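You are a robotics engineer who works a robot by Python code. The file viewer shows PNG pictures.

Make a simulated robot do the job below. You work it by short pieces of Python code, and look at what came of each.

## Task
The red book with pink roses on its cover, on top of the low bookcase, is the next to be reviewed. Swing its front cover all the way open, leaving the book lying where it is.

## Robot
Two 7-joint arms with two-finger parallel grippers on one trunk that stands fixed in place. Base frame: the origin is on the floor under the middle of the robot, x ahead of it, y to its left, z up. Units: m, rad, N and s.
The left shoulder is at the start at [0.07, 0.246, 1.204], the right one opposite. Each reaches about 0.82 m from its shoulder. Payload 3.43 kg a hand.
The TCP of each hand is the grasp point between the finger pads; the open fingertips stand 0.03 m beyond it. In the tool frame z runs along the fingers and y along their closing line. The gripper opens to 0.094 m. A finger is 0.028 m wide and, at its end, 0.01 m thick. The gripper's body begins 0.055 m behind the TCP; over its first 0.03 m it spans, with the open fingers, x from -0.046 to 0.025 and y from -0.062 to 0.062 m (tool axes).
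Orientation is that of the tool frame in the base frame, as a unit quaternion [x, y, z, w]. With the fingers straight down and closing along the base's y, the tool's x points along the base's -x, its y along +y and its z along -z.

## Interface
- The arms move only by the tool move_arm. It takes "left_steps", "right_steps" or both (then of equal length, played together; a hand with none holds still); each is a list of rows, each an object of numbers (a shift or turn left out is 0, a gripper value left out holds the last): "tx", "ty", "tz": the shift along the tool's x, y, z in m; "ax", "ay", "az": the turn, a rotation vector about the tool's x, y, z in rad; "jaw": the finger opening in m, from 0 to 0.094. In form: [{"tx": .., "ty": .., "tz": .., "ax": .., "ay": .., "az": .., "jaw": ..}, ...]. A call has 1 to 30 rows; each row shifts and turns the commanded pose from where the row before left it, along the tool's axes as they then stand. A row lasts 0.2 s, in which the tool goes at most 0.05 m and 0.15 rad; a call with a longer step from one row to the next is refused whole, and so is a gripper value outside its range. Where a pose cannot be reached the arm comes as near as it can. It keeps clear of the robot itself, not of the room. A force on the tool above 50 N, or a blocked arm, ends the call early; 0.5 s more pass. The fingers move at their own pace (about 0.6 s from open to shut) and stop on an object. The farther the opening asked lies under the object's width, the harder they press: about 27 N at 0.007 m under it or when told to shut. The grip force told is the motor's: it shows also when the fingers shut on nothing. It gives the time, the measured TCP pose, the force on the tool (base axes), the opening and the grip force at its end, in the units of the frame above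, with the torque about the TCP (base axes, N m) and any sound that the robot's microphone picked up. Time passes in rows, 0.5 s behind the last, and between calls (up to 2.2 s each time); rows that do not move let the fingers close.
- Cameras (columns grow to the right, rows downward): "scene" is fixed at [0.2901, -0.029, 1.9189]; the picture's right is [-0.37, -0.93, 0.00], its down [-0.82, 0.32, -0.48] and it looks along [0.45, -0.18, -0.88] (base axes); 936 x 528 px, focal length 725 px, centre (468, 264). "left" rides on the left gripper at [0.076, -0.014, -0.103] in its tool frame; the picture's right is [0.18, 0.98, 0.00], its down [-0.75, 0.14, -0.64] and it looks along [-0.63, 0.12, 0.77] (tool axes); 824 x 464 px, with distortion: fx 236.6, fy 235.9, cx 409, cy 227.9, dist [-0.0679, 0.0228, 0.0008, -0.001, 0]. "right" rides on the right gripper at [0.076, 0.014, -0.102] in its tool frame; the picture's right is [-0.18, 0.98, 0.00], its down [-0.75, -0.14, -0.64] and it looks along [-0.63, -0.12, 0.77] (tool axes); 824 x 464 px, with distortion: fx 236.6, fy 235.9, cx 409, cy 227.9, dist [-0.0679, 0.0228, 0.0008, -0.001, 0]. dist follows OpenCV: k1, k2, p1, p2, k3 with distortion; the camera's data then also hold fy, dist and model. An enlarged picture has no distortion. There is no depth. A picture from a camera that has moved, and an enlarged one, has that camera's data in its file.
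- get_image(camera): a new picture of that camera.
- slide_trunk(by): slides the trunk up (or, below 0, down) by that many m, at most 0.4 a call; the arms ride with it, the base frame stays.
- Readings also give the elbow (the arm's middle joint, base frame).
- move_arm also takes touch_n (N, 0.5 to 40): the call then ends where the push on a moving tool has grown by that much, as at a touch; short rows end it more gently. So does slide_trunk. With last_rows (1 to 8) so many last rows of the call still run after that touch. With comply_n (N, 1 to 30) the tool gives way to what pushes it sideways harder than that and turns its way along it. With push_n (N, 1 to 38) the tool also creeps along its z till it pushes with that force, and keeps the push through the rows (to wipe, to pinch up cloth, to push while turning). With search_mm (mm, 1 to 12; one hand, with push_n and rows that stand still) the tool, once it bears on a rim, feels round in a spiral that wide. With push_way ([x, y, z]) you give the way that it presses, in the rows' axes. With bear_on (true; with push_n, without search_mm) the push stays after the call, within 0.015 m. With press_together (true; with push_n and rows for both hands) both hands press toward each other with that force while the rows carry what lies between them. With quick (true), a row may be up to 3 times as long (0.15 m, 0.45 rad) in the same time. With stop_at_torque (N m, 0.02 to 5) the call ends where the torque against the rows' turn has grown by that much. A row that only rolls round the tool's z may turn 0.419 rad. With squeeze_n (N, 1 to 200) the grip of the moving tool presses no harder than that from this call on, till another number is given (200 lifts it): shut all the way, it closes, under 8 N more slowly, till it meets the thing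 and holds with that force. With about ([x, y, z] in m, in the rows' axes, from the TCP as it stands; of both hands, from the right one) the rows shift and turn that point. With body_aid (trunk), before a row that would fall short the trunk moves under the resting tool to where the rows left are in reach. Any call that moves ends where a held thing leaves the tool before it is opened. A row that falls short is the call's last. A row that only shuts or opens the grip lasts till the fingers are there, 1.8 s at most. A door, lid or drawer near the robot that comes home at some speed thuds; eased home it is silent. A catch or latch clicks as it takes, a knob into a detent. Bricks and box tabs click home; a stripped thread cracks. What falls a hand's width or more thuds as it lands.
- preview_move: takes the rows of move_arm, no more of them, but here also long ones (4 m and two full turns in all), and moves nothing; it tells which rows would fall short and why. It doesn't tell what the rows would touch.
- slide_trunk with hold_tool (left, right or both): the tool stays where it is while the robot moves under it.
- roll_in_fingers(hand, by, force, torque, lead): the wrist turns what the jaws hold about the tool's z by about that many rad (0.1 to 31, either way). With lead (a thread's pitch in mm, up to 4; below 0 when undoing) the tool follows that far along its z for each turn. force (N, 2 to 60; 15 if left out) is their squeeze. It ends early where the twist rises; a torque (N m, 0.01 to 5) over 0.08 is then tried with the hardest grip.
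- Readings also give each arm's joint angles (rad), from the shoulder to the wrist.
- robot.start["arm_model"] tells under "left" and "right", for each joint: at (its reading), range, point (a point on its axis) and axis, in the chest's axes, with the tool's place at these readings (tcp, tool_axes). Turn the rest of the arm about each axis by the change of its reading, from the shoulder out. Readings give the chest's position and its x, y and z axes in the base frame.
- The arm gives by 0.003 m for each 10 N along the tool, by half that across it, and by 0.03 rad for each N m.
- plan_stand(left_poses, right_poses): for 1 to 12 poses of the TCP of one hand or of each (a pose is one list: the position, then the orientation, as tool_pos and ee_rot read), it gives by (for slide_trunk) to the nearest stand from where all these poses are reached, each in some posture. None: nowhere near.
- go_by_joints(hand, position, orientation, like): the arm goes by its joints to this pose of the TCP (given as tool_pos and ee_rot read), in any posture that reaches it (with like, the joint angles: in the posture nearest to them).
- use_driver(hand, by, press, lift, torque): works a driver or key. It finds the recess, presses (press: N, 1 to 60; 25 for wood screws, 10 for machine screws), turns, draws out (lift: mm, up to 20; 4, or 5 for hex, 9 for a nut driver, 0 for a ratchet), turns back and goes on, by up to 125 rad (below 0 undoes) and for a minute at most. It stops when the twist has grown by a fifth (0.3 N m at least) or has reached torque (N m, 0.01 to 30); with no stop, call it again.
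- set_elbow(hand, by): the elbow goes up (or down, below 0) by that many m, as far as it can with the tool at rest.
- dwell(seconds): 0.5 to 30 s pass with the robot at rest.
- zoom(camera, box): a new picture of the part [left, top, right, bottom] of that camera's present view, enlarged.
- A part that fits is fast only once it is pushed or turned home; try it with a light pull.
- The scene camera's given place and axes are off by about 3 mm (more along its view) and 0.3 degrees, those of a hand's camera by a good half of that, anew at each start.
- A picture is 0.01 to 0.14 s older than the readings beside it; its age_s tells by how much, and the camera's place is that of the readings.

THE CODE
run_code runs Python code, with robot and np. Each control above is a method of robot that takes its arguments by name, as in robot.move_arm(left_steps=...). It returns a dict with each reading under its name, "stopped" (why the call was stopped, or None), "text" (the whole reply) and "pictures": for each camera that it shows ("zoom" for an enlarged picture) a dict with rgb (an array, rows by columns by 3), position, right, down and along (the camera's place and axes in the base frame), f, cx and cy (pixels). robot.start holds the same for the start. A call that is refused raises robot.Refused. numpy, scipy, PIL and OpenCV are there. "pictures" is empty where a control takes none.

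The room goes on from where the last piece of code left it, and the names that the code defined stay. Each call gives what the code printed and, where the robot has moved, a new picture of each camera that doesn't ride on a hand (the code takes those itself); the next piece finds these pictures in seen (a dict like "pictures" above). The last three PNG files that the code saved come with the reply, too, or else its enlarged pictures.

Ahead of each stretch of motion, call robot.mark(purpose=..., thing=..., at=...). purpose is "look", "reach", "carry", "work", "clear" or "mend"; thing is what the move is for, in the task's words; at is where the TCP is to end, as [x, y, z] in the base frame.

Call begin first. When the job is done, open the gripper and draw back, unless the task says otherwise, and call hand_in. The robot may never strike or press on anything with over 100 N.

Request:
begin()

```text
The code runs in /workdir/runs/start0.
time_s: 0.0
left_tool_pos: [0.4232, 0.0344, 1.2962]
left_ee_rot: [-0.001, 1.0, 0.0, 0.001]
left_force: [0.2, 0.2, 0.3]
left_torque: [0.02, 0.02, -0.02]
left_grip_width: 0.0939
left_finger_force: 0.0
left_joint angles: [2.841, 0.134, 0.794, 1.503, 0.274, -1.836, 1.351]
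left_elbow: [0.1775, 0.261, 1.4756]
right_tool_pos: [0.4711, -0.3498, 1.345]
right_ee_rot: [-0.001, 1.0, 0.0, 0.0]
right_force: [0.2, -0.1, -0.1]
right_torque: [-0.01, -0.02, 0.03]
right_grip_width: 0.0937
right_finger_force: 0.2
right_joint angles: [2.838, 0.689, 0.607, 1.316, 1.487, 2.363, 2.539]
right_elbow: [0.1625, -0.4183, 1.4192]
trunk travel left (down, up): [-0.784, 0.056]
chest position: [-0.0007, -0.0013, 1.2052]
chest axes: [[1.0, -0.0004, -0.0001], [0.0004, 1.0, 0.0001], [0.0001, -0.0001, 1.0]]
at 0 s; pictures: scene
```

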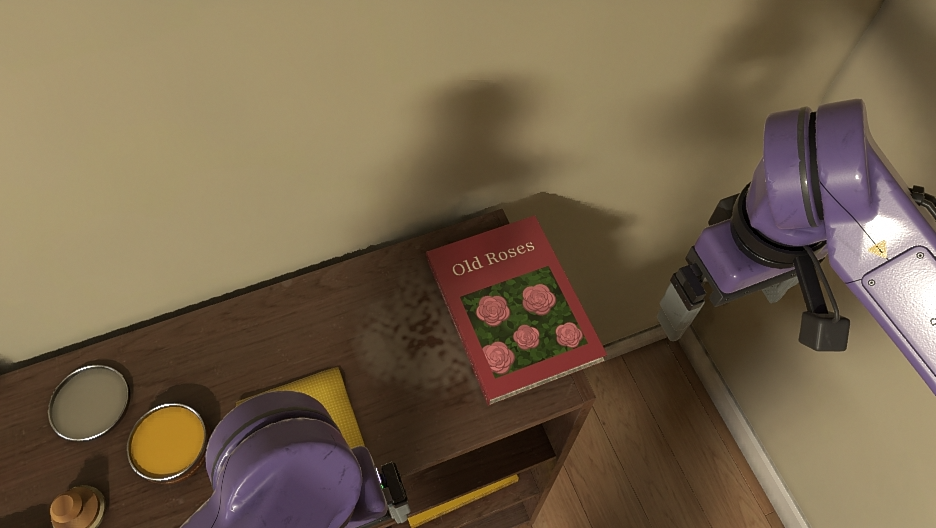

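```python
from PIL import Image
import json
s=robot.start
print({k:(v if k not in('pictures',) else None) for k,v in s.items()})
z=robot.zoom(camera="scene",box=[400,190,660,430])
Image.fromarray(z['pictures']['zoom']['rgb']).save('z1.png')
print(z['text'])
print({k:v for k,v in z['pictures']['zoom'].items() if k!='rgb'}, z['pictures']['zoom']['rgb'].shape)
L=robot.get_image(camera='left');R=robot.get_image(camera='right')
Image.fromarray(L['pictures']['left']['rgb']).save('l.png');Image.fromarray(R['pictures']['right']['rgb']).save('r.png')
print({k:v for k,v in L['pictures']['left'].items() if k!='rgb'})
print({k:v for k,v in R['pictures']['right'].items() if k!='rgb'})
```

```text
{'stopped': None, 'text': 'time_s: 0.0\nleft_tool_pos: [0.4232, 0.0344, 1.2962]\nleft_ee_rot: [-0.001, 1.0, 0.0, 0.001]\nleft_force: [0.2, 0.2, 0.3]\nleft_torque: [0.02, 0.02, -0.02]\nleft_grip_width: 0.0939\nleft_finger_force: 0.0\nleft_joint angles: [2.841, 0.134, 0.794, 1.503, 0.274, -1.836, 1.351]\nleft_elbow: [0.1775, 0.261, 1.4756]\nright_tool_pos: [0.4711, -0.3498, 1.345]\nright_ee_rot: [-0.001, 1.0, 0.0, 0.0]\nright_force: [0.2, -0.1, -0.1]\nright_torque: [-0.01, -0.02, 0.03]\nright_grip_width: 0.0937\nright_finger_force: 0.2\nright_joint angles: [2.838, 0.689, 0.607, 1.316, 1.487, 2.363, 2.539]\nright_elbow: [0.1625, -0.4183, 1.4192]\ntrunk travel left (down, up): [-0.784, 0.056]\nchest position: [-0.0007, -0.0013, 1.2052]\nchest axes: [[1.0, -0.0004, -0.0001], [0.0004, 1.0, 0.0001], [0.0001, -0.0001, 1.0]]', 'time_s': 0.0, 'left_tool_pos': [0.4232, 0.0344, 1.2962], 'left_ee_rot': [-0.001, 1.0, 0.0, 0.001], 'left_force': [0.2, 0.2, 0.3], 'left_torque': [0.02, 0.02, -0.02], 'left_grip_width': 0.0939, 'left_finger_force': 0.0, 'left_joint angles': [2.841, 0.134, 0.794, 1.503, 0.274,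 -1.836, 1.351], 'left_elbow': [0.1775, 0.261, 1.4756], 'right_tool_pos': [0.4711, -0.3498, 1.345], 'right_ee_rot': [-0.001, 1.0, 0.0, 0.0], 'right_force': [0.2, -0.1, -0.1], 'right_torque': [-0.01, -0.02, 0.03], 'right_grip_width': 0.0937, 'right_finger_force': 0.2, 'right_joint angles': [2.838, 0.689, 0.607, 1.316, 1.487, 2.363, 2.539], 'right_elbow': [0.1625, -0.4183, 1.4192], 'trunk travel left (down, up)': [-0.784, 0.056], 'chest position': [-0.0007, -0.0013, 1.2052], 'chest axes': [[1.0, -0.0004, -0.0001], [0.0004, 1.0, 0.0001], [0.0001, -0.0001, 1.0]], 'pictures': None, 'arm_model': {'left': {'at': [2.84175, 0.13352, 0.79378, 1.50343, 0.27419, -1.83591, 1.35088], 'range': [[-1.15192, 2.96706], [-0.40143, 2.56563], [-2.56563, 2.56563], [0.03491, 2.51327], [-2.86234, 2.86234], [-2.86234, 2.86234], [-3.00197, 3.00197]], 'point': [[0.0699, 0.1772, 0.0001], [0.0699, 0.2464, 0.0], [0.0953, 0.258, 0.0823], [0.1753, 0.2641, 0.2708], [0.2592, 0.1949, 0.2934], [0.422, 0.0366, 0.2816], [0.4221, 0.0365, 0.2266]], 'axis': [[0.0, -1.0, 0.0001], [-0.9554, 0.0, 0.2953], [-0.2927, -0.1333, -0.9469], [0.6537, 0.6948, -0.2998], [-0.716, 0.6961, 0.0521], [-0.8456, -0.1886, 0.4994], [-0.0011, 0.0011, 1.0]], 'slides': [False, False, False, False, False, False, False], 'tcp': [0.4223, 0.0364, 0.0916], 'tool_axes': [[-1.0, -0.0004, -0.0011], [-0.0004, 1.0, -0.0011], [0.0011, -0.0011, -1.0]]}, 'right': {'at': [2.83878, 0.68888, 0.60772, 1.31633, 1.4865, 2.36283, 2.53998], 'range': [[-1.15192, 2.96706], [-0.40143, 2.56563], [-2.56563, 2.56563], [0.03491, 2.51327], [-2.86234, 2.86234], [-2.86234, 2.86234], [-3.00197, 3.00197]], 'point': [[0.0699, -0.1769, 0.0001], [0.0699, -0.2461, 0.0001], [0.0899, -0.3013, 0.0641], [0.163, -0.4171, 0.2165], [0.2615, -0.4101, 0.2673], [0.471, -0.3495, 0.3318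], [0.471, -0.3495, 0.2768]], 'axis': [[0.0, -1.0, 0.0001], [0.9545, 0.0, -0.2981], [0.2301, -0.6356, 0.737], [-0.3894, 0.6339, 0.6683], [0.9211, 0.2666, 0.2839], [0.4906, 0.7136, -0.5001], [0.0004, -0.0002, -1.0]], 'slides': [False, False, False, False, False, False, False], 'tcp': [0.471, -0.3495, 0.1418], 'tool_axes': [[-1.0, 0.0004, -0.0004], [0.0004, 1.0, -0.0002], [0.0004, -0.0002, -1.0]]}}}
2.20 times; it has an f, cx and cy of its own
{'position': array([ 0.2901, -0.029 ,  1.9189]), 'right': array([-0.3663, -0.9305,  0.    ]), 'down': array([-0.8151,  0.3209, -0.4823]), 'along': array([ 0.4488, -0.1767, -0.876 ]), 'f': 1595.7, 'cx': 331.6, 'cy': 162.8, 'age_s': 0.096} (528, 936, 3)
{'position': array([0.3461, 0.0218, 1.3978]), 'right': array([-0.1855,  0.9826, -0.0012]), 'down': array([0.7525, 0.1428, 0.6429]), 'along': array([ 0.6318,  0.1184, -0.766 ]), 'f': 236.6, 'cx': 409.0, 'cy': 227.9, 'fy': 235.9, 'dist': array([-0.0679,  0.0228,  0.0008, -0.001 ,  0.    ]), 'model': 'radial', 'age_s': 0.051}
{'position': array([ 0.3947, -0.3362,  1.4461]), 'right': array([1.850e-01, 9.828e-01, 4.000e-04]), 'down': array([ 0.7537, -0.1421,  0.6417]), 'along': array([ 0.6307, -0.1185, -0.7669]), 'f': 236.6, 'cx': 409.0, 'cy': 227.9, 'fy': 235.9, 'dist': array([-0.0679,  0.0228,  0.0008, -0.001 ,  0.    ]), 'model': 'radial', 'age_s': 0.045}
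at 0 s; pictures: z1.png, l.png, r.png
```

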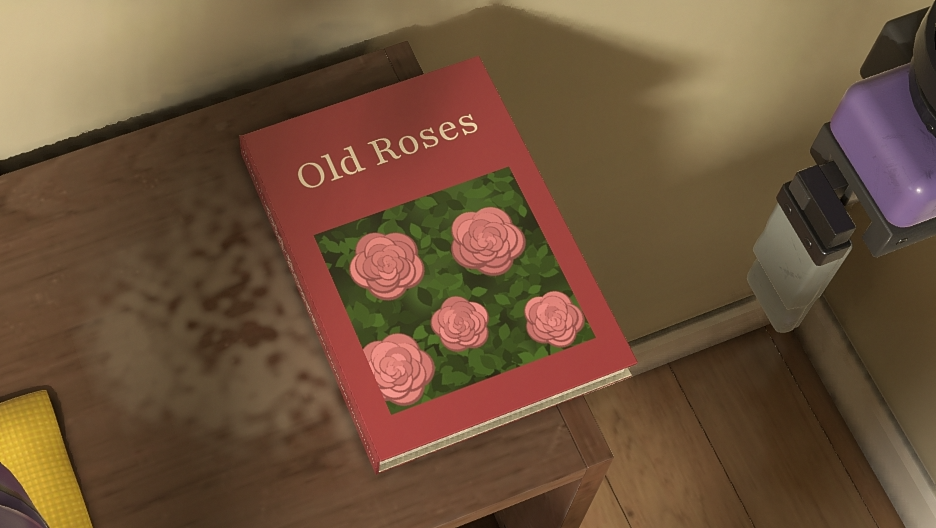

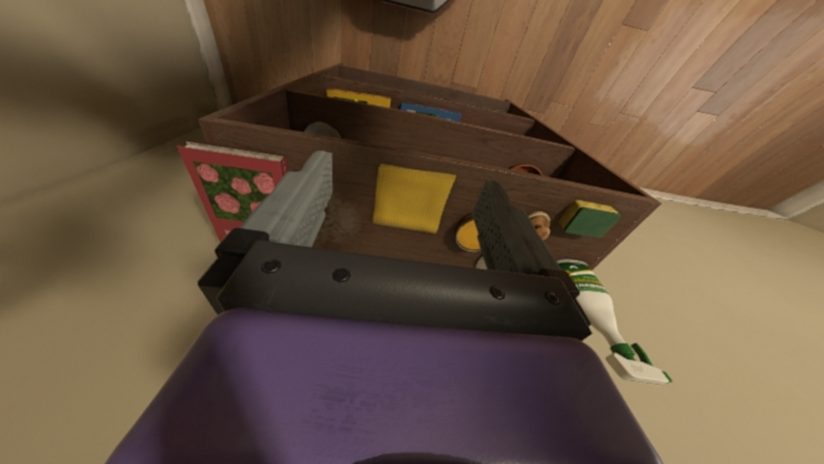

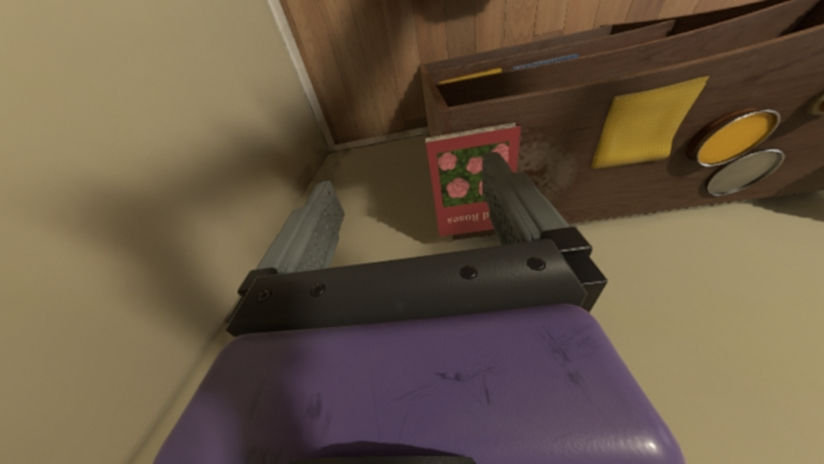

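```python
def zm(cam,box,name=None):
    z=robot.zoom(camera=cam,box=box); p=z['pictures']['zoom']
    if name: Image.fromarray(p['rgb']).save(name)
    return p
S1=z['pictures']['zoom']
R1=zm('right',[400,110,560,250],'r1.png')
L1=zm('left',[160,110,320,250],'l1.png')
S2=zm('scene',[480,330,630,420],'s2.png')
for p in (R1,L1,S2): print({k:v for k,v in p.items() if k!='rgb'},p['rgb'].shape)
```

```text
{'position': array([ 0.3947, -0.3362,  1.4461]), 'right': array([1.850e-01, 9.828e-01, 4.000e-04]), 'down': array([ 0.7537, -0.1421,  0.6417]), 'along': array([ 0.6307, -0.1185, -0.7669]), 'f': 745.4, 'cx': 178.4, 'cy': 388.2, 'age_s': 0.045} (460, 824, 3)
{'position': array([0.3461, 0.0218, 1.3978]), 'right': array([-0.1855,  0.9826, -0.0012]), 'down': array([0.7525, 0.1428, 0.6429]), 'along': array([ 0.6318,  0.1184, -0.766 ]), 'f': 737.0, 'cx': 959.0, 'cy': 388.2, 'age_s': 0.051} (460, 824, 3)
{'position': array([ 0.2901, -0.029 ,  1.9189]), 'right': array([-0.3663, -0.9305,  0.    ]), 'down': array([-0.8151,  0.3209, -0.4823]), 'along': array([ 0.4488, -0.1767, -0.876 ]), 'f': 4255.3, 'cx': -42.4, 'cy': -387.2, 'age_s': 0.096} (528, 936, 3)
at 0 s; pictures: r1.png, l1.png, s2.png
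```

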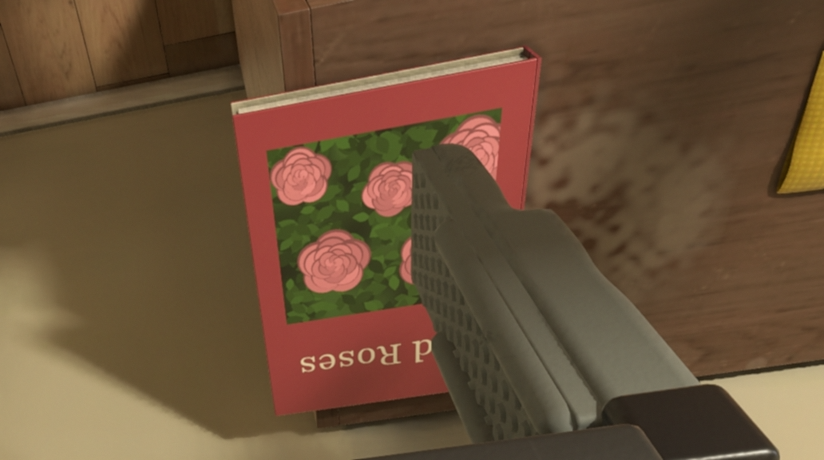

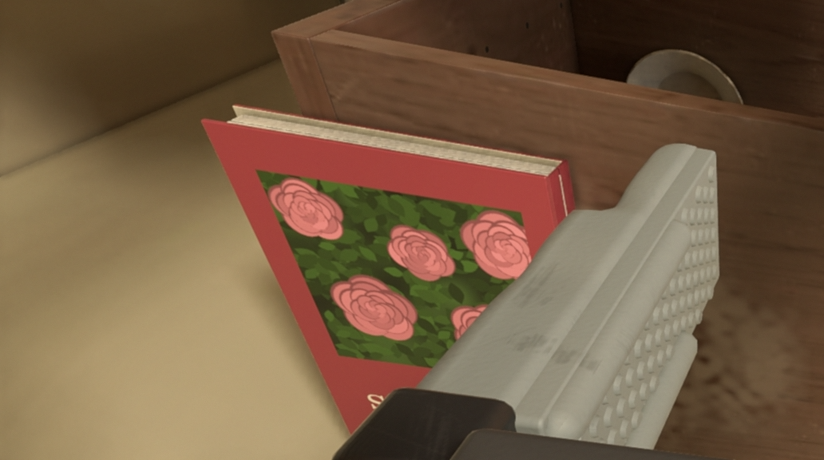

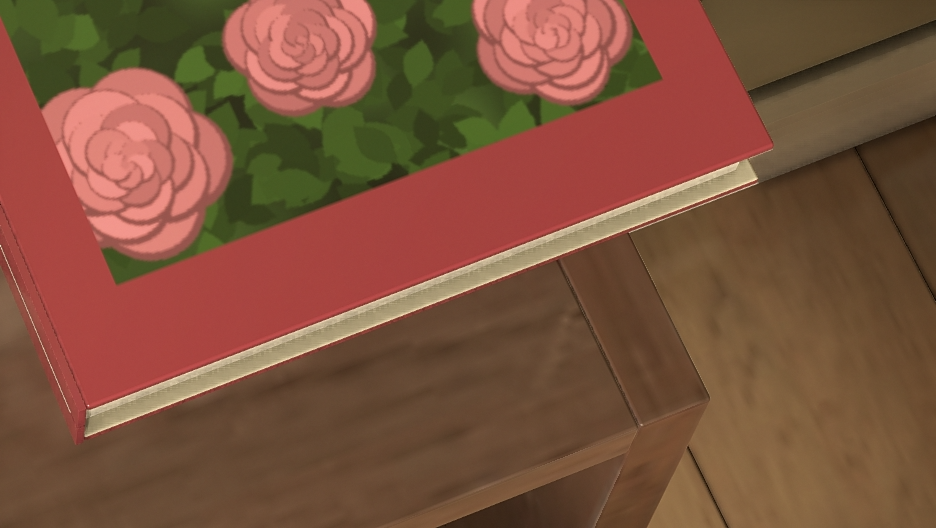

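```python
def ray(p,u,v):
    d=p['along']+p['right']*(u-p['cx'])/p['f']+p['down']*(v-p['cy'])/p['f']
    return np.array(p['position']),d/np.linalg.norm(d)
def tri(obs):
    A=np.zeros((3,3));b=np.zeros(3);rs=[]
    for p,u,v in obs:
        o,d=ray(p,u,v);M=np.eye(3)-np.outer(d,d);A+=M;b+=M@o;rs.append((o,M))
    x=np.linalg.solve(A,b)
    return x,[round(1000*float(np.linalg.norm(M@(x-o))),1) for o,M in rs]
def onz(p,u,v,z):
    o,d=ray(p,u,v);return o+d*(z-o[2])/d[2]
def proj(p,X):
    d=np.array(X)-p['position'];zz=d@p['along']
    return np.array([p['cx']+p['f']*(d@p['right'])/zz,p['cy']+p['f']*(d@p['down'])/zz])
np.set_printoptions(precision=4,suppress=True)
P={'A':[(S2,773,149),(R1,232,115),(L1,201,122)],
'B':[(S2,84,408),(R1,538,58),(L1,548,177)],
'C':[(S1,478,56),(R1,276,415)],
'pnf':[(S2,662,79),(R1,267,150),(L1,257,170)],
'pns':[(S2,117,285),(R1,502,108),(L1,523,211)],
'pff':[(S1,510,167),(R1,287,323),(L1,338,355)],
'Ab':[(S2,758,183),(R1,231,102),(L1,233,106)],
'Bb':[(S2,78,444),(R1,527,46),(L1,568,161)],
'case':[(S2,709,398),(R1,278,14),(L1,272,32)]}
for k,o in P.items(): print(k,*tri(o))
S3=zm('scene',[415,205,555,285],'s3.png')
S4=zm('scene',[570,335,625,380],'s4.png')
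L2=zm('left',[170,135,210,165],'l2.png')
```

```text
A [ 0.5531 -0.3329  1.0211] [2.8, 2.7, 1.5]
B [ 0.5541 -0.165   1.018 ] [2.7, 2.0, 1.3]
C [ 0.7953 -0.3337  1.0102] [0.8, 0.8]
pnf [ 0.5771 -0.3163  1.0206] [2.5, 2.1, 1.1]
pns [ 0.5779 -0.1823  1.0181] [2.2, 1.5, 1.2]
pff [ 0.7036 -0.3167  1.0205] [2.2, 2.3, 1.3]
Ab [ 0.5529 -0.3327  0.9997] [2.6, 2.3, 1.1]
Bb [ 0.5538 -0.1635  0.9963] [2.1, 1.7, 0.9]
case [ 0.5111 -0.3004  0.9962] [3.1, 2.2, 1.2]
at 0 s; pictures: s3.png, s4.png, l2.png
```

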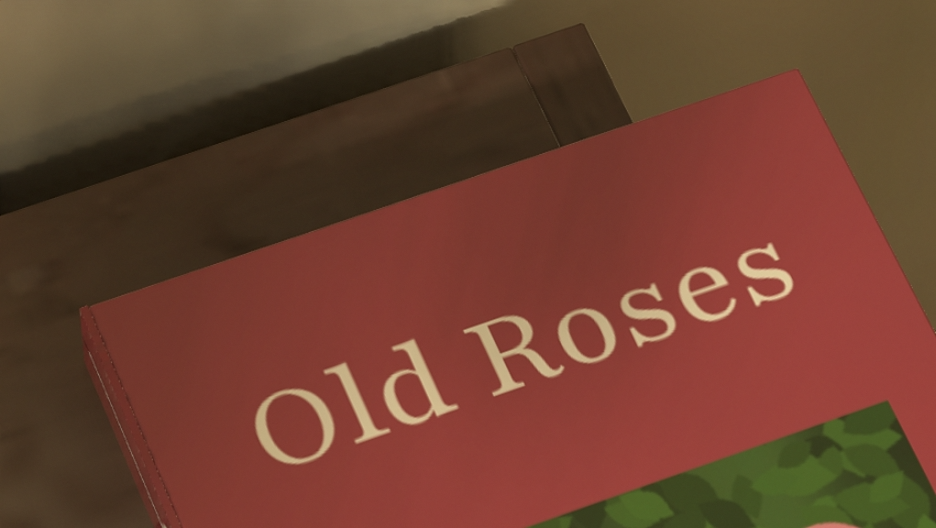

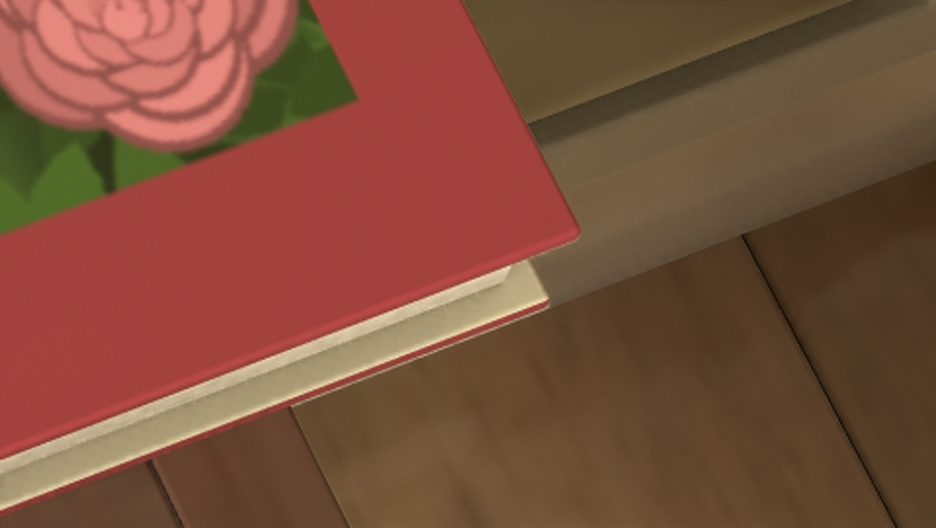

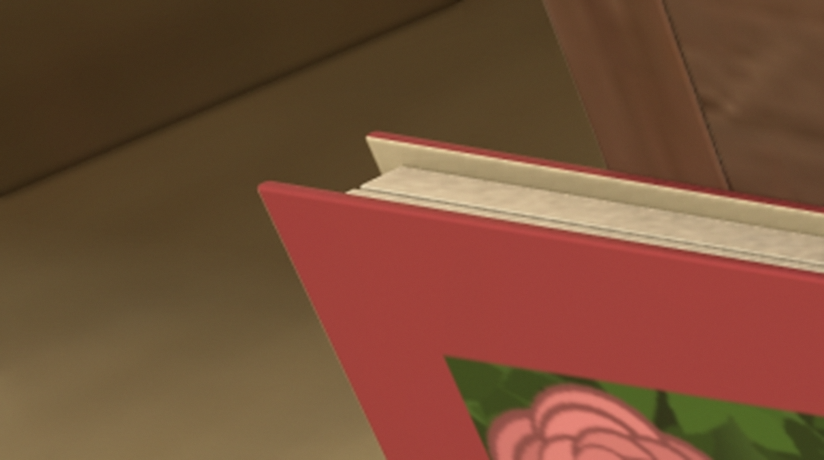

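```python
SC=s['pictures']['scene']
for n,(u,v) in {'cloth far right':(339,367),'cloth right mid':(365,446),'case corner':(595,398),'case far':(502,209)}.items(): print(n,onz(SC,u,v,0.997))
for n,(u,v) in {'floor corner':(668,336),'floor right wall':(783,527),'floor back':(606,359)}.items(): print(n,onz(SC,u,v,0))
for n,(p,u,v) in {'A':(S2,773,149),'B':(S2,84,408),'C':(S3,798,69),'D':(S3,90,305)}.items(): print(n,onz(p,u,v,1.02))
for n,(p,u,v) in {'A':(R1,232,115),'B':(R1,538,58),'C':(R1,276,415)}.items(): print('R',n,onz(p,u,v,1.02))
print('cloth R',onz(R1,778,192,0.999))
F1=zm('scene',[640,250,740,350],'f1.png')
F2=zm('right',[230,160,370,290],'f2.png')
F3=zm('right',[460,135,600,265],'f3.png')
```

```text
cloth far right [0.6788 0.0045 0.997 ]
cloth right mid [0.5641 0.0043 0.997 ]
case corner [ 0.5137 -0.2968  0.997 ]
case far [ 0.832  -0.2977  0.997 ]
floor corner [ 0.8444 -0.8628  0.    ]
floor right wall [ 0.2794 -0.8771  0.    ]
floor back [ 0.8465 -0.6659  0.    ]
A [ 0.5548 -0.3308  1.02  ]
B [ 0.5558 -0.1633  1.02  ]
C [ 0.7903 -0.3317  1.02  ]
D [ 0.7911 -0.1644  1.02  ]
R A [ 0.5511 -0.3344  1.02  ]
R B [ 0.5512 -0.1665  1.02  ]
R C [ 0.7854 -0.3333  1.02  ]
cloth R [0.6724 0.0029 0.999 ]
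at 0 s; pictures: f1.png, f2.png, f3.png
```

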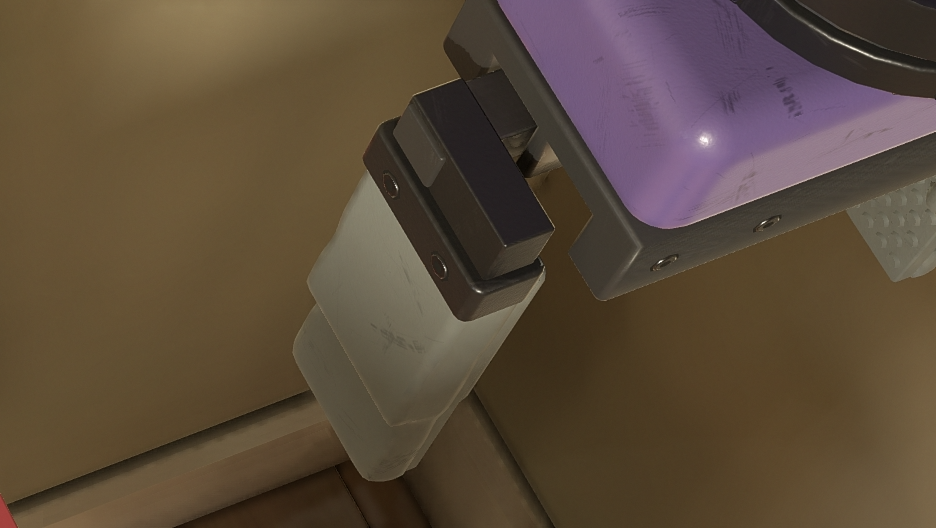

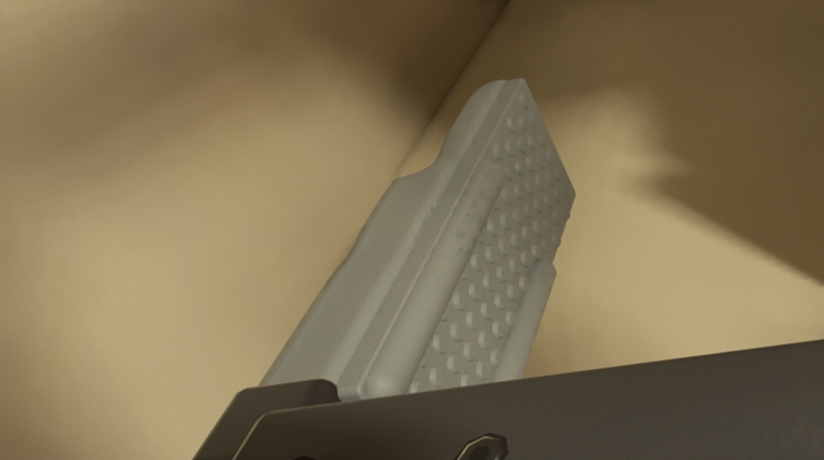

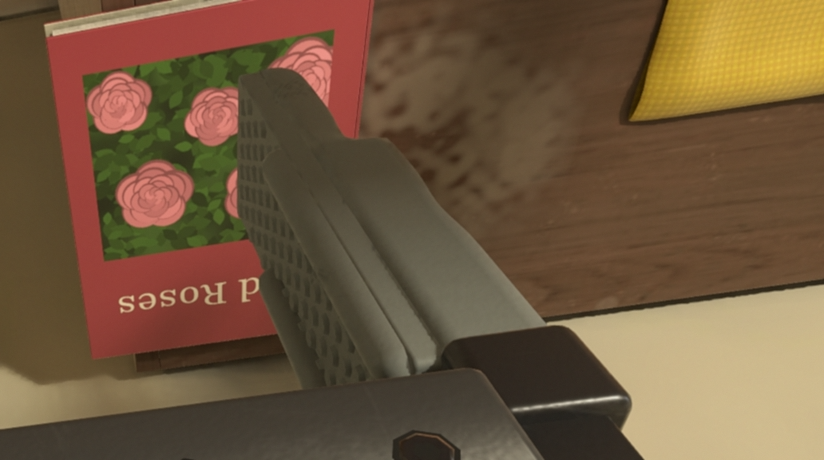

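```python
from scipy.spatial.transform import Rotation as Rot, Slerp
p0=np.array(s['right_tool_pos']);R0=Rot.from_quat(s['right_ee_rot'])
def tool_onx(p,u,v,x,pp=p0,RR=R0):
    o,d=ray(p,u,v);o=RR.inv().apply(o-pp);d=RR.inv().apply(d);return o+d*(x-o[0])/d[0]
for uv in [(239,78),(270,69),(295,71),(310,87),(345,138),(385,139),(435,205),(545,322),(565,326),(630,400)]: print(uv,tool_onx(F3,*uv,0.014))
for uv in [(524,78),(500,80),(480,90),(435,165),(393,181),(347,260),(260,385)]: print(uv,tool_onx(F2,*uv,0.014))
print(tool_onx(F2,576,195,-0.014))
# lip size from L2
for z in (0.9997,):
    a=onz(L2,367,138,z);b=onz(L2,404,166,z);print(a,b,b-a)
print(onz(L2,258,186,1.0211))
M=s['arm_model']['right']
chest=np.array(s['chest position'])
def fk(q,M=M,chest=chest,all=False):
    Rr=np.eye(3);t=np.zeros(3);pts=[]
    for i in range(7):
        a=np.array(M['axis'][i]);a=a/np.linalg.norm(a);pt=np.array(M['point'][i])
        pts.append(Rr@pt+t+chest)
        Ri=Rot.from_rotvec(a*(q[i]-M['at'][i])).as_matrix()
        t=Rr@(pt-Ri@pt)+t;Rr=Rr@Ri
    p=Rr@np.array(M['tcp'])+t+chest;Rm=Rr@np.array(M['tool_axes']).T
    return (p,Rm,np.array(pts)) if all else (p,Rm)
print(fk(s['right_joint angles'],all=True))
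```

```text
(239, 78) [0.014  0.0461 0.0327]
(270, 69) [0.014  0.0517 0.0341]
(295, 71) [0.014  0.0552 0.0316]
(310, 87) [0.014  0.0557 0.0247]
(345, 138) [0.014  0.0552 0.0066]
(385, 139) [0.014  0.06   0.0045]
(435, 205) [ 0.014   0.0595 -0.0135]
(545, 322) [ 0.014   0.0607 -0.0371]
(565, 326) [ 0.014   0.0621 -0.0381]
(630, 400) [ 0.014   0.0622 -0.0488]
(524, 78) [ 0.014  -0.0493  0.0335]
(500, 80) [ 0.014  -0.0543  0.0344]
(480, 90) [ 0.014  -0.0575  0.0317]
(435, 165) [ 0.014  -0.0575  0.0073]
(393, 181) [ 0.014  -0.0637  0.0044]
(347, 260) [ 0.014  -0.0628 -0.015 ]
(260, 385) [ 0.014  -0.0637 -0.0377]
[-0.014  -0.0498  0.0341]
[ 0.5535 -0.3343  0.9997] [ 0.5572 -0.3305  0.9997] [0.0037 0.0038 0.    ]
[ 0.5531 -0.3342  1.0211]
(array([ 0.4704, -0.351 ,  1.3466]), array([[-1.    ,  0.0002, -0.0009],
       [ 0.0002,  1.    ,  0.0004],
       [ 0.0009,  0.0004, -1.    ]]), array([[ 0.0692, -0.1782,  1.2053],
       [ 0.0692, -0.2474,  1.2053],
       [ 0.0892, -0.3026,  1.2693],
       [ 0.1625, -0.4184,  1.4216],
       [ 0.261 , -0.4115,  1.4723],
       [ 0.4706, -0.3511,  1.5366],
       [ 0.4706, -0.3511,  1.4816]]))
at 0 s; pictures: none, as the robot has not moved
```

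```python
def rows_from(poses,pstart,Rstart):
    rows=[];p=np.array(pstart,float);Rr=Rstart
    for P_ in poses:
        pn,Rn=np.array(P_[0],float),P_[1]
        t=Rr.inv().apply(pn-p);a=(Rr.inv()*Rn).as_rotvec()
        r=dict(tx=float(t[0]),ty=float(t[1]),tz=float(t[2]),ax=float(a[0]),ay=float(a[1]),az=float(a[2]))
        if len(P_)>2 and P_[2] is not None: r['jaw']=float(P_[2])
        rows.append(r);p,Rr=pn,Rn
    return rows
def Raxes(y,z):
    y=np.array(y,float);z=np.array(z,float);return Rot.from_matrix(np.c_[np.cross(y,z),y,z])
Rin=Raxes([0,0,1],[1,0,0]);Rout=Raxes([0,0,-1],[1,0,0])
H=np.array([0,-0.166,1.019])
def arc(th,x,Rb,r=0.155,off=0):
    Q=Rot.from_rotvec([-np.radians(th),0,0])
    return H+np.array([x,0,0])+Q.apply([0,-r,off]),Q*Rb
for nm,Rb in (('in',Rin),('out',Rout)):
    poses=[arc(0,0.49,Rb),arc(0,0.526,Rb)]+[arc(t,0.54,Rb) for t in range(15,181,15)]+[arc(180,0.49,Rb)]
    try:
        r=robot.preview_move(right_steps=rows_from(poses,p0,R0));print(nm,r)
    except robot.Refused as e: print(nm,e)
    print(robot.plan_stand(right_poses=[list(p)+list(q.as_quat()) for p,q in poses[::2]])['text'])
```

```text
in {'stopped': None, 'text': 'right hand would fall short: row 1, 2, 3, 4, 5, 6, 7, 8, 9, 10, 11 (row 1: joint 3, 7 at its end (1 is at the shoulder); short by 0.25 m and 1.606 rad; another posture of the arm reaches the last pose; with body_aid the robot looks for a place from which the rows are in reach)', 'right hand would fall short': 'row 1, 2, 3, 4, 5, 6, 7, 8, 9, 10, 11 (row 1: joint 3, 7 at its end (1 is at the shoulder); short by 0.25 m and 1.606 rad; another posture of the arm reaches the last pose; with body_aid the robot looks for a place from which the rows are in reach)', 'pictures': {}}
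by: 0.0
out {'stopped': None, 'text': 'right hand would fall short: row 1, 4, 5, 6, 7, 8, 9, 10, 11, 12, 13, 14, 15 (row 1: joint 4 at its end (1 is at the shoulder); short by 0.101 m and 0.646 rad; another posture of the arm reaches the last pose; with body_aid the robot looks for a place from which the rows are in reach)', 'right hand would fall short': 'row 1, 4, 5, 6, 7, 8, 9, 10, 11, 12, 13, 14, 15 (row 1: joint 4 at its end (1 is at the shoulder); short by 0.101 m and 0.646 rad; another posture of the arm reaches the last pose; with body_aid the robot looks for a place from which the rows are in reach)', 'pictures': {}}
by: 0.0
at 0 s; pictures: scene
```

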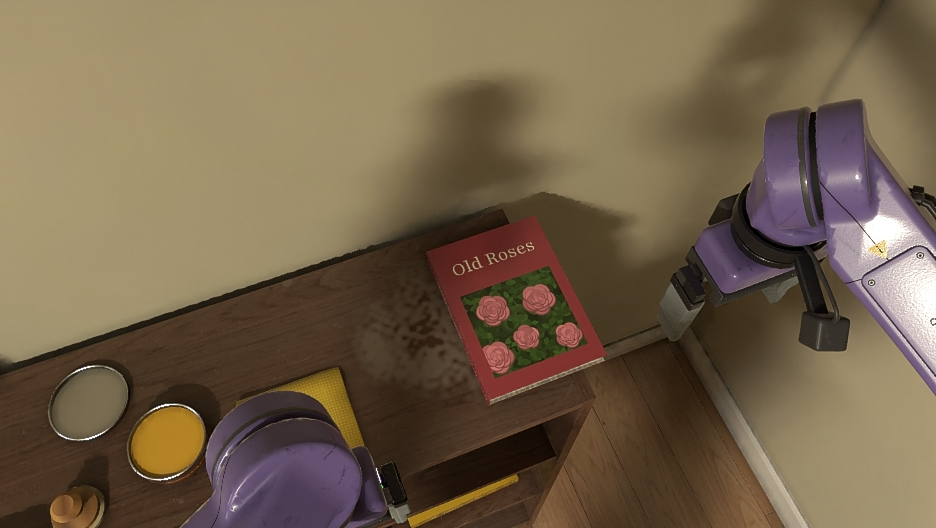

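```python
from scipy.optimize import least_squares
lo=np.array(M['range'])[:,0];hi=np.array(M['range'])[:,1]
AX=np.array(M['axis']);AX/=np.linalg.norm(AX,axis=1)[:,None];PT=np.array(M['point']);AT=np.array(M['at'])
def rod(a,t):
    K=np.array([[0,-a[2],a[1]],[a[2],0,-a[0]],[-a[1],a[0],0]]);return np.eye(3)+np.sin(t)*K+(1-np.cos(t))*K@K
def fkj(q,dz=0):
    Rr=np.eye(3);t=np.zeros(3);pts=[];axs=[];c=chest+[0,0,dz]
    for i in range(7):
        pts.append(Rr@PT[i]+t+c);axs.append(Rr@AX[i])
        Ri=rod(AX[i],q[i]-AT[i]);t=Rr@(PT[i]-Ri@PT[i])+t;Rr=Rr@Ri
    p=Rr@np.array(M['tcp'])+t+c;Rm=Rr@np.array(M['tool_axes']).T
    pts=np.array(pts);axs=np.array(axs)
    J=np.r_[np.cross(axs,p-pts).T,axs.T]
    return p,Rm,pts,J
def ik(p,Rt,q,dz=0,n=100,mid=0.0,marg=0.03):
    q=np.array(q,float);Rt=Rt.as_matrix()
    for k in range(n):
        pp,Rm,pts,J=fkj(q,dz)
        e=np.r_[p-pp,Rot.from_matrix(Rt@Rm.T).as_rotvec()]
        if np.linalg.norm(e)<1e-4 and (mid==0 or k>5): break
        Ji=J.T@np.linalg.inv(J@J.T+1e-4*np.eye(6));dq=Ji@e
        if mid and k<5:
            u=(q-(lo+hi)/2)/((hi-lo)/2);dq+=(np.eye(7)-Ji@J)@(-mid*u**5)
        m=np.abs(dq).max()
        if m>0.3:dq*=0.3/m
        q=np.clip(q+dq,lo+marg,hi-marg)
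    return q,np.linalg.norm(e),pts
q0=np.array(s['right_joint angles'])
rng=np.random.default_rng(0)
np.set_printoptions(precision=2,suppress=True,linewidth=200)
for nm,Rb in (('in',Rin),('out',Rout)):
    sols=[]
    for k in range(80):
        q,e,pts=ik(*arc(0,0.526,Rb),rng.uniform(lo,hi))
        if e<1e-3 and all(np.abs(q-x[0]).max()>0.3 for x in sols): sols.append((q,pts[3]))
    print(nm)
    for q,el in sorted(sols,key=lambda x:x[1][2]):
        qq=q.copy();ok=180
        for t in range(5,181,5):
            qq,e,pts=ik(*arc(t,0.54,Rb),qq,mid=0.05)
            if e>2e-3: ok=t;break
        print(q,el,ok,qq,pts[3])
```

```text
in
[ 2.8   2.54  0.04  2.22 -0.54  0.45 -0.7 ] [ 0.02 -0.41  0.97] 25 [ 2.94  2.23 -0.06  2.3  -0.53  0.75 -1.03] [ 0.06 -0.47  1.02]
[ 2.8   2.53  0.04  2.22  2.83 -0.45  2.67] [ 0.02 -0.41  0.97] 20 [ 2.94  2.05 -0.14  2.28  2.83 -0.79  2.89] [ 0.07 -0.5   1.06]
[ 2.79  2.38 -0.01  2.22  2.68 -0.53  2.97] [ 0.03 -0.45  1.  ] 20 [ 2.94  2.05 -0.14  2.28  2.83 -0.79  2.89] [ 0.07 -0.5   1.06]
[ 2.94  1.91 -0.31  2.22 -1.03  0.87  0.05] [ 0.08 -0.52  1.1 ] 20 [ 2.94  2.13 -0.1   2.28 -0.64  0.75 -0.76] [ 0.07 -0.49  1.05]
[ 2.94  1.91 -0.31  2.22  2.57 -0.87 -2.63] [ 0.08 -0.52  1.1 ] 10 [ 2.94  1.96 -0.25  2.23  2.71 -0.81 -2.97] [ 0.07 -0.51  1.09]
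[ 0.04  1.37  2.54  2.22 -1.06  0.98  0.15] [ 0.1  -0.53  1.13] 180 [ 2.   -0.13  0.64  1.91 -0.3   1.98 -2.76] [ 0.34 -0.19  1.3 ]
[ 0.04  1.37  2.54  2.22  2.6  -0.98 -2.47] [ 0.1  -0.53  1.13] 25 [ 0.78  1.47  1.96  2.3   2.83 -1.03 -2.97] [ 0.12 -0.53  1.17]
[ 0.94  1.45  1.59  2.22  2.65 -1.1  -2.31] [ 0.12 -0.53  1.17] 20 [ 1.12  1.47  1.58  2.28  2.83 -1.05 -2.82] [ 0.12 -0.53  1.18]
[ 0.98  1.45  1.55  2.22 -1.09  1.1   0.24] [ 0.12 -0.53  1.17] 180 [ 2.03 -0.18  0.61  1.91 -0.24  1.95 -2.7 ] [ 0.33 -0.18  1.31]
[ 1.48  1.43  1.03  2.22  2.68 -1.15 -2.24] [ 0.13 -0.53  1.18] 20 [ 1.62  1.46  1.07  2.28  2.83 -1.08 -2.76] [ 0.13 -0.53  1.19]
[ 1.73  1.4   0.77  2.22 -1.1   1.19  0.3 ] [ 0.14 -0.53  1.2 ] 180 [ 2.1  -0.27  0.55  1.91 -0.12  1.89 -2.58] [ 0.32 -0.15  1.32]
[ 2.11  1.25  0.34  2.22  2.78 -1.32 -2.02] [ 0.17 -0.52  1.23] 15 [ 2.16  1.34  0.45  2.25  2.83 -1.17 -2.47] [ 0.15 -0.53  1.23]
[ 2.12  1.24  0.32  2.22 -1.1   1.33  0.39] [ 0.17 -0.52  1.24] 180 [ 2.13 -0.33  0.53  1.91 -0.06  1.86 -2.51] [ 0.31 -0.14  1.33]
[ 2.06 -0.37 -0.4   2.22 -0.54  1.99  1.45] [ 0.32 -0.15  1.31] 180 [ 2.16 -0.37  0.51  1.91 -0.01  1.82 -2.46] [ 0.3  -0.13  1.33]
[ 2.27  0.75  0.01  2.22 -1.05  1.66  0.63] [ 0.25 -0.44  1.32] 180 [ 2.15 -0.37  0.51  1.91 -0.01  1.83 -2.46] [ 0.3  -0.13  1.33]
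[ 2.13 -0.2  -0.31  2.22 -2.49 -2.   -0.54] [ 0.33 -0.2   1.33] 105 [ 2.86 -0.37  0.33  2.31 -2.3  -1.27 -2.97] [ 0.17 -0.13  1.45]
[ 2.2   0.06 -0.21  2.22 -0.82  1.97  1.06] [ 0.32 -0.27  1.35] 180 [ 2.16 -0.37  0.51  1.91 -0.01  1.82 -2.46] [ 0.3  -0.13  1.33]
[ 2.23  0.27 -0.14  2.22 -2.83 -1.9  -1.01] [ 0.31 -0.33  1.35] 105 [ 2.86 -0.37  0.33  2.31 -2.3  -1.27 -2.97] [ 0.17 -0.13  1.45]
out
[ 2.8   2.54  0.04  2.22 -0.54  0.45  2.44] [ 0.02 -0.41  0.97] 25 [ 2.94  2.27 -0.05  2.3  -0.51  0.74  2.06] [ 0.06 -0.47  1.02]
[ 2.8   2.53  0.04  2.22  2.83 -0.45 -0.47] [ 0.02 -0.41  0.97] 20 [ 2.94  2.05 -0.14  2.28  2.83 -0.79 -0.25] [ 0.07 -0.5   1.06]
[ 2.94  1.91 -0.31  2.22  2.57 -0.87  0.51] [ 0.08 -0.52  1.1 ] 20 [ 2.94  2.05 -0.14  2.28  2.83 -0.79 -0.25] [ 0.07 -0.5   1.06]
[ 0.04  1.37  2.54  2.22  2.6  -0.98  0.67] [ 0.1  -0.53  1.13] 25 [ 0.54  1.45  2.21  2.3   2.83 -1.02  0.11] [ 0.11 -0.53  1.16]
[ 0.66  1.45  1.89  2.22  2.64 -1.07  0.8 ] [ 0.12 -0.53  1.16] 20 [ 0.86  1.47  1.84  2.28  2.83 -1.03  0.29] [ 0.12 -0.53  1.17]
[ 1.01  1.45  1.52  2.22 -1.09  1.1  -2.9 ] [ 0.12 -0.53  1.17] 5 [ 1.2   1.44  1.39  2.2  -1.02  1.08 -2.97] [ 0.13 -0.53  1.18]
[ 1.21  1.45  1.31  2.22  2.66 -1.12  0.86] [ 0.13 -0.53  1.18] 20 [ 1.33  1.47  1.37  2.28  2.83 -1.06  0.34] [ 0.12 -0.53  1.19]
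[ 1.6   1.42  0.91  2.22 -1.09  1.17 -2.86] [ 0.14 -0.53  1.19] 10 [ 2.14  1.3   0.41  2.23 -0.99  1.21 -2.97] [ 0.16 -0.52  1.23]
[ 2.13  1.24  0.31  2.22 -1.1   1.33 -2.75] [ 0.17 -0.52  1.24] 75 [ 2.82 -0.37  0.07  2.39 -0.17  1.33 -2.97] [ 0.18 -0.14  1.45]
[ 2.19  1.16  0.23  2.22  2.83 -1.39  1.22] [ 0.19 -0.51  1.25] 15 [ 2.15  1.34  0.45  2.25  2.83 -1.17  0.66] [ 0.15 -0.53  1.23]
[ 2.06 -0.37 -0.4   2.22 -0.54  1.99 -1.69] [ 0.32 -0.15  1.31] 75 [ 2.82 -0.37  0.07  2.39 -0.17  1.33 -2.97] [ 0.18 -0.14  1.45]
[ 2.27  0.82  0.04  2.22 -1.06  1.62 -2.54] [ 0.24 -0.46  1.31] 75 [ 2.82 -0.37  0.07  2.39 -0.17  1.33 -2.97] [ 0.18 -0.14  1.45]
[ 2.25  0.4  -0.11  2.22 -0.96  1.85 -2.31] [ 0.29 -0.36  1.35] 75 [ 2.82 -0.37  0.07  2.39 -0.17  1.33 -2.97] [ 0.18 -0.14  1.45]
[ 2.23  0.27 -0.14  2.22 -2.83 -1.9   2.13] [ 0.31 -0.33  1.35] 180 [ 2.05 -0.21  0.59  1.91 -2.09 -1.93 -1.41] [ 0.33 -0.17  1.31]
at 0 s; pictures: none, as the robot has not moved
```

```python
np.set_printoptions(precision=3,suppress=True,linewidth=200)
pre,Rpre=arc(0,0.495,Rin)
for seed in ([2.27,0.75,0.01,2.22,-1.05,1.66,0.63],[2.12,1.1,0.2,2.22,-1.1,1.4,0.45],[2.25,0.4,-0.11,2.22,-0.96,1.85,0.83]):
    q1,e,pts=ik(pre,Rpre,seed);print('q1',q1,e,pts[3])
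    poses=[]
    for u in np.linspace(0,1,13)[1:]:
        p,Rm,pts,J=fkj(q0+(q1-q0)*u);poses.append((p,Rot.from_matrix(Rm)))
        if seed[1]==0.75: print(p,Rm[:,2],Rm[:,0],pts[3])
    full=poses+[arc(0,0.526,Rin)]+[arc(t,0.54,Rin) for t in range(15,181,15)]+[arc(180,0.49,Rin)]
    print(robot.preview_move(right_steps=rows_from(full,p0,R0))['text'])
```

```text
q1 [ 2.309  0.782 -0.06   2.309 -1.137  1.744  0.572] 1.616684795386361e-05 [ 0.24  -0.453  1.321]
[ 0.484 -0.396  1.302] [-0.04  -0.261 -0.964] [-0.986 -0.149  0.081] [ 0.172 -0.421  1.415]
[ 0.493 -0.438  1.269] [-0.067 -0.503 -0.862] [-0.926 -0.29   0.241] [ 0.181 -0.424  1.408]
[ 0.501 -0.474  1.245] [-0.063 -0.706 -0.705] [-0.802 -0.385  0.457] [ 0.19  -0.427  1.4  ]
[ 0.51  -0.501  1.227] [-0.015 -0.857 -0.515] [-0.608 -0.401  0.685] [ 0.197 -0.43   1.392]
[ 0.522 -0.516  1.212] [ 0.082 -0.945 -0.318] [-0.359 -0.326  0.875] [ 0.205 -0.433  1.384]
[ 0.535 -0.518  1.196] [ 0.222 -0.965 -0.138] [-0.088 -0.161  0.983] [ 0.212 -0.436  1.376]
[ 0.548 -0.508  1.176] [ 0.393 -0.92   0.004] [0.158 0.071 0.985] [ 0.218 -0.439  1.367]
[ 0.557 -0.487  1.151] [ 0.574 -0.813  0.095] [0.334 0.338 0.88 ] [ 0.224 -0.441  1.358]
[ 0.558 -0.455  1.12 ] [ 0.744 -0.655  0.13 ] [0.406 0.598 0.691] [ 0.229 -0.444  1.349]
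[ 0.55  -0.415  1.086] [ 0.881 -0.458  0.117] [0.362 0.813 0.455] [ 0.233 -0.447  1.34 ]
[ 0.529 -0.369  1.051] [ 0.97  -0.234  0.067] [0.215 0.953 0.214] [ 0.237 -0.45   1.33 ]
[ 0.495 -0.321  1.019] [ 1.  0. -0.] [-0.  1. -0.] [ 0.24  -0.453  1.321]
right hand would fall short: row 21 (row 21: the arm would meet the robot's body; short by 0.017 m and 0.105 rad; another posture of the arm reaches the last pose; with body_aid the robot looks for a place from which the rows are in reach)
q1 [ 2.3    1.234  0.082  2.309 -1.173  1.413  0.386] 3.488273911307354e-06 [ 0.162 -0.52   1.249]
right hand would fall short: row 22 (row 22: the arm would meet the robot's body; short by 0.04 m and 0.279 rad; another posture of the arm reaches the last pose; with body_aid the robot looks for a place from which the rows are in reach)
q1 [ 2.261  0.396 -0.147  2.309 -1.047  1.975  0.762] 2.491848089652393e-05 [ 0.292 -0.363  1.352]
right hand would fall short: row 21 (row 21: the arm would meet the robot's body; short by 0.01 m and 0.07 rad; another posture of the arm reaches the last pose; with body_aid the robot looks for a place from which the rows are in reach)
at 0 s; pictures: scene
```

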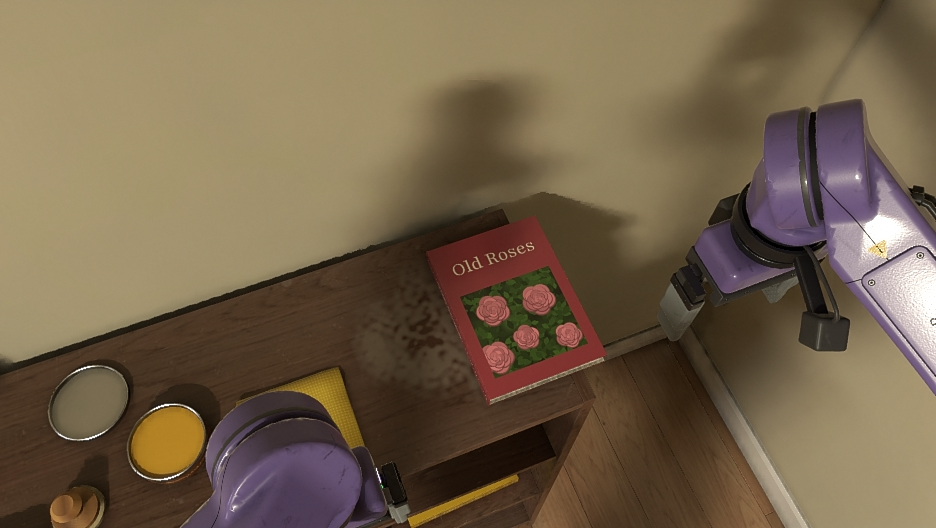

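```python
Rdown=Rot.from_quat([0,1,0,0])
def approach(n,pend,yaw=0.0,bulge=0.0,ease=False):
    out=[]
    for u in np.linspace(0,1,n+1)[1:]:
        if ease: u=0.5*u+0.5*(3*u*u-2*u**3)
        Rr=Rot.from_rotvec([0,-np.pi/2*u,0])*Rot.from_rotvec([-yaw*np.sin(np.pi*u),0,0])*Rdown*Rot.from_rotvec([0,0,np.pi/2*u])
        p=p0+(pend-p0)*u+np.array([0,-bulge*np.sin(np.pi*u),0])
        out.append((p,Rr))
    return out
print(approach(4,pre)[-1][1].as_matrix(), approach(4,pre,0.3)[1][1].as_matrix()[:,2])
def sm(x): x=np.clip(x,0,1);return 3*x*x-2*x**3
for yaw,b in ((0,0),(0.2,0),(0.35,0.02),(0.5,0.04)):
  for rend in (0.155,0.135,0.115):
    full=approach(12,pre,yaw,b)+[arc(0,0.526,Rin)]+[arc(t,0.54,Rin,r=0.155+(rend-0.155)*sm(t/45)) for t in range(15,181,15)]+[arc(180,0.49,Rin,r=rend)]
    print(yaw,b,rend,robot.preview_move(right_steps=rows_from(full,p0,R0))['text'][:200])
  q=q0.copy()
  for p,Rr in approach(12,pre,yaw,b)[1::2]:
    q,e,pts=ik(p,Rr,q);print('   ',q,round(e,4),pts[3])
```

```text
[[ 0.  0.  1.]
 [ 1.  0.  0.]
 [-0.  1. -0.]] [ 0.676 -0.296 -0.676]
0 0 0.155 right hand would fall short: row 4, 5, 6, 7, 8, 9, 10, 11, 12, 13, 14, 15, 16, 17, 18, 19, 20, 21 (row 4: joint 3, 7 at its end (1 is at the shoulder); short by 0.021 m and 0.14 rad; another posture o
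0 0 0.135 right hand would fall short: row 4, 5, 6, 7, 8, 9, 10, 11, 12, 13, 14, 15, 16, 17, 18, 19, 20, 21 (row 4: joint 3, 7 at its end (1 is at the shoulder); short by 0.021 m and 0.14 rad; another posture o
0 0 0.115 right hand would fall short: row 4, 5, 6, 7, 8, 9, 10, 11, 12, 13, 14, 15, 16, 17, 18, 19, 20, 21 (row 4: joint 3, 7 at its end (1 is at the shoulder); short by 0.021 m and 0.14 rad; another posture o
    [2.036 1.131 1.793 1.702 0.682 2.567 2.972] 0.0043 [ 0.2   -0.497  1.278]
    [1.031 1.175 2.536 2.053 0.468 2.438 2.972] 0.5531 [ 0.191 -0.508  1.161]
    [0.974 1.563 2.536 2.293 0.853 1.508 2.972] 1.2822 [ 0.099 -0.537  1.215]
    [ 2.937  2.536  0.392  2.475 -0.139  2.178  2.972] 0.8726 [ 0.049 -0.422  0.973]
    [2.937 2.536 0.33  2.459 0.058 1.411 2.972] 1.4142 [ 0.049 -0.42   0.972]
    [2.786 2.536 0.264 2.273 0.886 0.479 2.972] 1.3786 [ 0.015 -0.419  0.976]
0.2 0 0.155 right hand would fall short: row 4, 5, 6, 7, 8, 9, 10, 11, 12, 13, 14, 15, 16, 17, 18, 19, 20, 21 (row 4: joint 3, 6, 7 at its end (1 is at the shoulder); short by 0.007 m and 0.052 rad; another postu
0.2 0 0.135 right hand would fall short: row 4, 5, 6, 7, 8, 9, 10, 11, 12, 13, 14, 15, 16, 17, 18, 19, 20, 21 (row 4: joint 3, 6, 7 at its end (1 is at the shoulder); short by 0.007 m and 0.052 rad; another postu
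0.2 0 0.115 right hand would fall short: row 4, 5, 6, 7, 8, 9, 10, 11, 12, 13, 14, 15, 16, 17, 18, 19, 20, 21 (row 4: joint 3, 6, 7 at its end (1 is at the shoulder); short by 0.007 m and 0.052 rad; another postu
    [2.144 1.108 1.658 1.72  0.633 2.586 2.972] 0.0006 [ 0.199 -0.493  1.292]
    [ 1.172  1.062  2.536  2.06  -0.119  2.832  2.972] 0.1749 [ 0.222 -0.492  1.167]
    [ 0.022  2.536  2.536  2.483  2.832 -0.256  2.972] 0.6407 [ 0.089 -0.426  1.434]
    [ 0.06   2.535  2.536  2.483  2.832 -0.729  2.972] 1.053 [ 0.08  -0.426  1.435]
    [ 0.365  1.572  2.396  2.483  2.832 -1.419  2.972] 0.8568 [ 0.097 -0.537  1.195]
    [-0.149  1.517  2.536  2.299  2.509 -1.064  2.972] 1.041 [ 0.088 -0.536  1.17 ]
0.35 0.02 0.155 right hand would fall short: row 5, 6, 7, 8, 9, 10, 11, 12, 13, 14, 15, 16, 17, 18, 19, 20, 21 (row 5: joint 6, 7 at its end (1 is at the shoulder); short by 0.028 m and 0.209 rad; another posture of 
0.35 0.02 0.135 right hand would fall short: row 5, 6, 7, 8, 9, 10, 11, 12, 13, 14, 15, 16, 17, 18, 19, 20, 21 (row 5: joint 6, 7 at its end (1 is at the shoulder); short by 0.028 m and 0.209 rad; another posture of 
0.35 0.02 0.115 right hand would fall short: row 5, 6, 7, 8, 9, 10, 11, 12, 13, 14, 15, 16, 17, 18, 19, 20, 21 (row 5: joint 6, 7 at its end (1 is at the shoulder); short by 0.028 m and 0.209 rad; another posture of 
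    [2.264 1.104 1.506 1.727 0.634 2.563 2.972] 0.0003 [ 0.191 -0.493  1.304]
    [ 1.283  1.115  2.498  2.059 -0.207  2.832  2.972] 0.0726 [ 0.213 -0.5    1.187]
    [0.828 1.506 2.536 2.369 0.462 1.79  2.972] 1.3479 [ 0.109 -0.536  1.201]
    [0.866 1.554 2.331 2.469 0.101 1.571 2.972] 1.9621 [ 0.102 -0.537  1.204]
    [ 2.008  1.682  0.805  2.483 -0.418  1.126  2.972] 2.736 [ 0.068 -0.538  1.183]
    [2.786 2.536 0.264 2.273 0.886 0.479 2.972] 1.3786 [ 0.015 -0.419  0.976]
0.5 0.04 0.155 right hand would fall short: row 5, 6, 7, 8, 9, 10, 11, 12, 13, 14, 15, 16, 17, 18, 19, 20, 21 (row 5: joint 6, 7 at its end (1 is at the shoulder); short by 0.028 m and 0.244 rad; another posture of 
0.5 0.04 0.135 right hand would fall short: row 5, 6, 7, 8, 9, 10, 11, 12, 13, 14, 15, 16, 17, 18, 19, 20, 21 (row 5: joint 6, 7 at its end (1 is at the shoulder); short by 0.028 m and 0.244 rad; another posture of 
0.5 0.04 0.115 right hand would fall short: row 5, 6, 7, 8, 9, 10, 11, 12, 13, 14, 15, 16, 17, 18, 19, 20, 21 (row 5: joint 6, 7 at its end (1 is at the shoulder); short by 0.028 m and 0.244 rad; another posture of 
    [2.371 1.093 1.367 1.735 0.629 2.542 2.972] 0.0002 [ 0.184 -0.491  1.315]
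    [ 1.416  1.168  2.311  2.062 -0.262  2.832  2.972] 0.0759 [ 0.204 -0.505  1.204]
    [0.877 1.575 2.525 2.425 0.341 1.809 2.972] 1.4161 [ 0.084 -0.537  1.225]
    [0.602 1.646 2.479 2.482 0.081 1.471 2.972] 2.0923 [ 0.087 -0.537  1.222]
    [ 1.436  1.616  1.359  2.477 -0.482  1.28   2.972] 2.7601 [ 0.083 -0.538  1.197]
    [ 1.33   1.523  1.137  2.309 -1.158  1.165  0.255] 0.0 [ 0.106 -0.535  1.184]
at 0 s; pictures: scene
```

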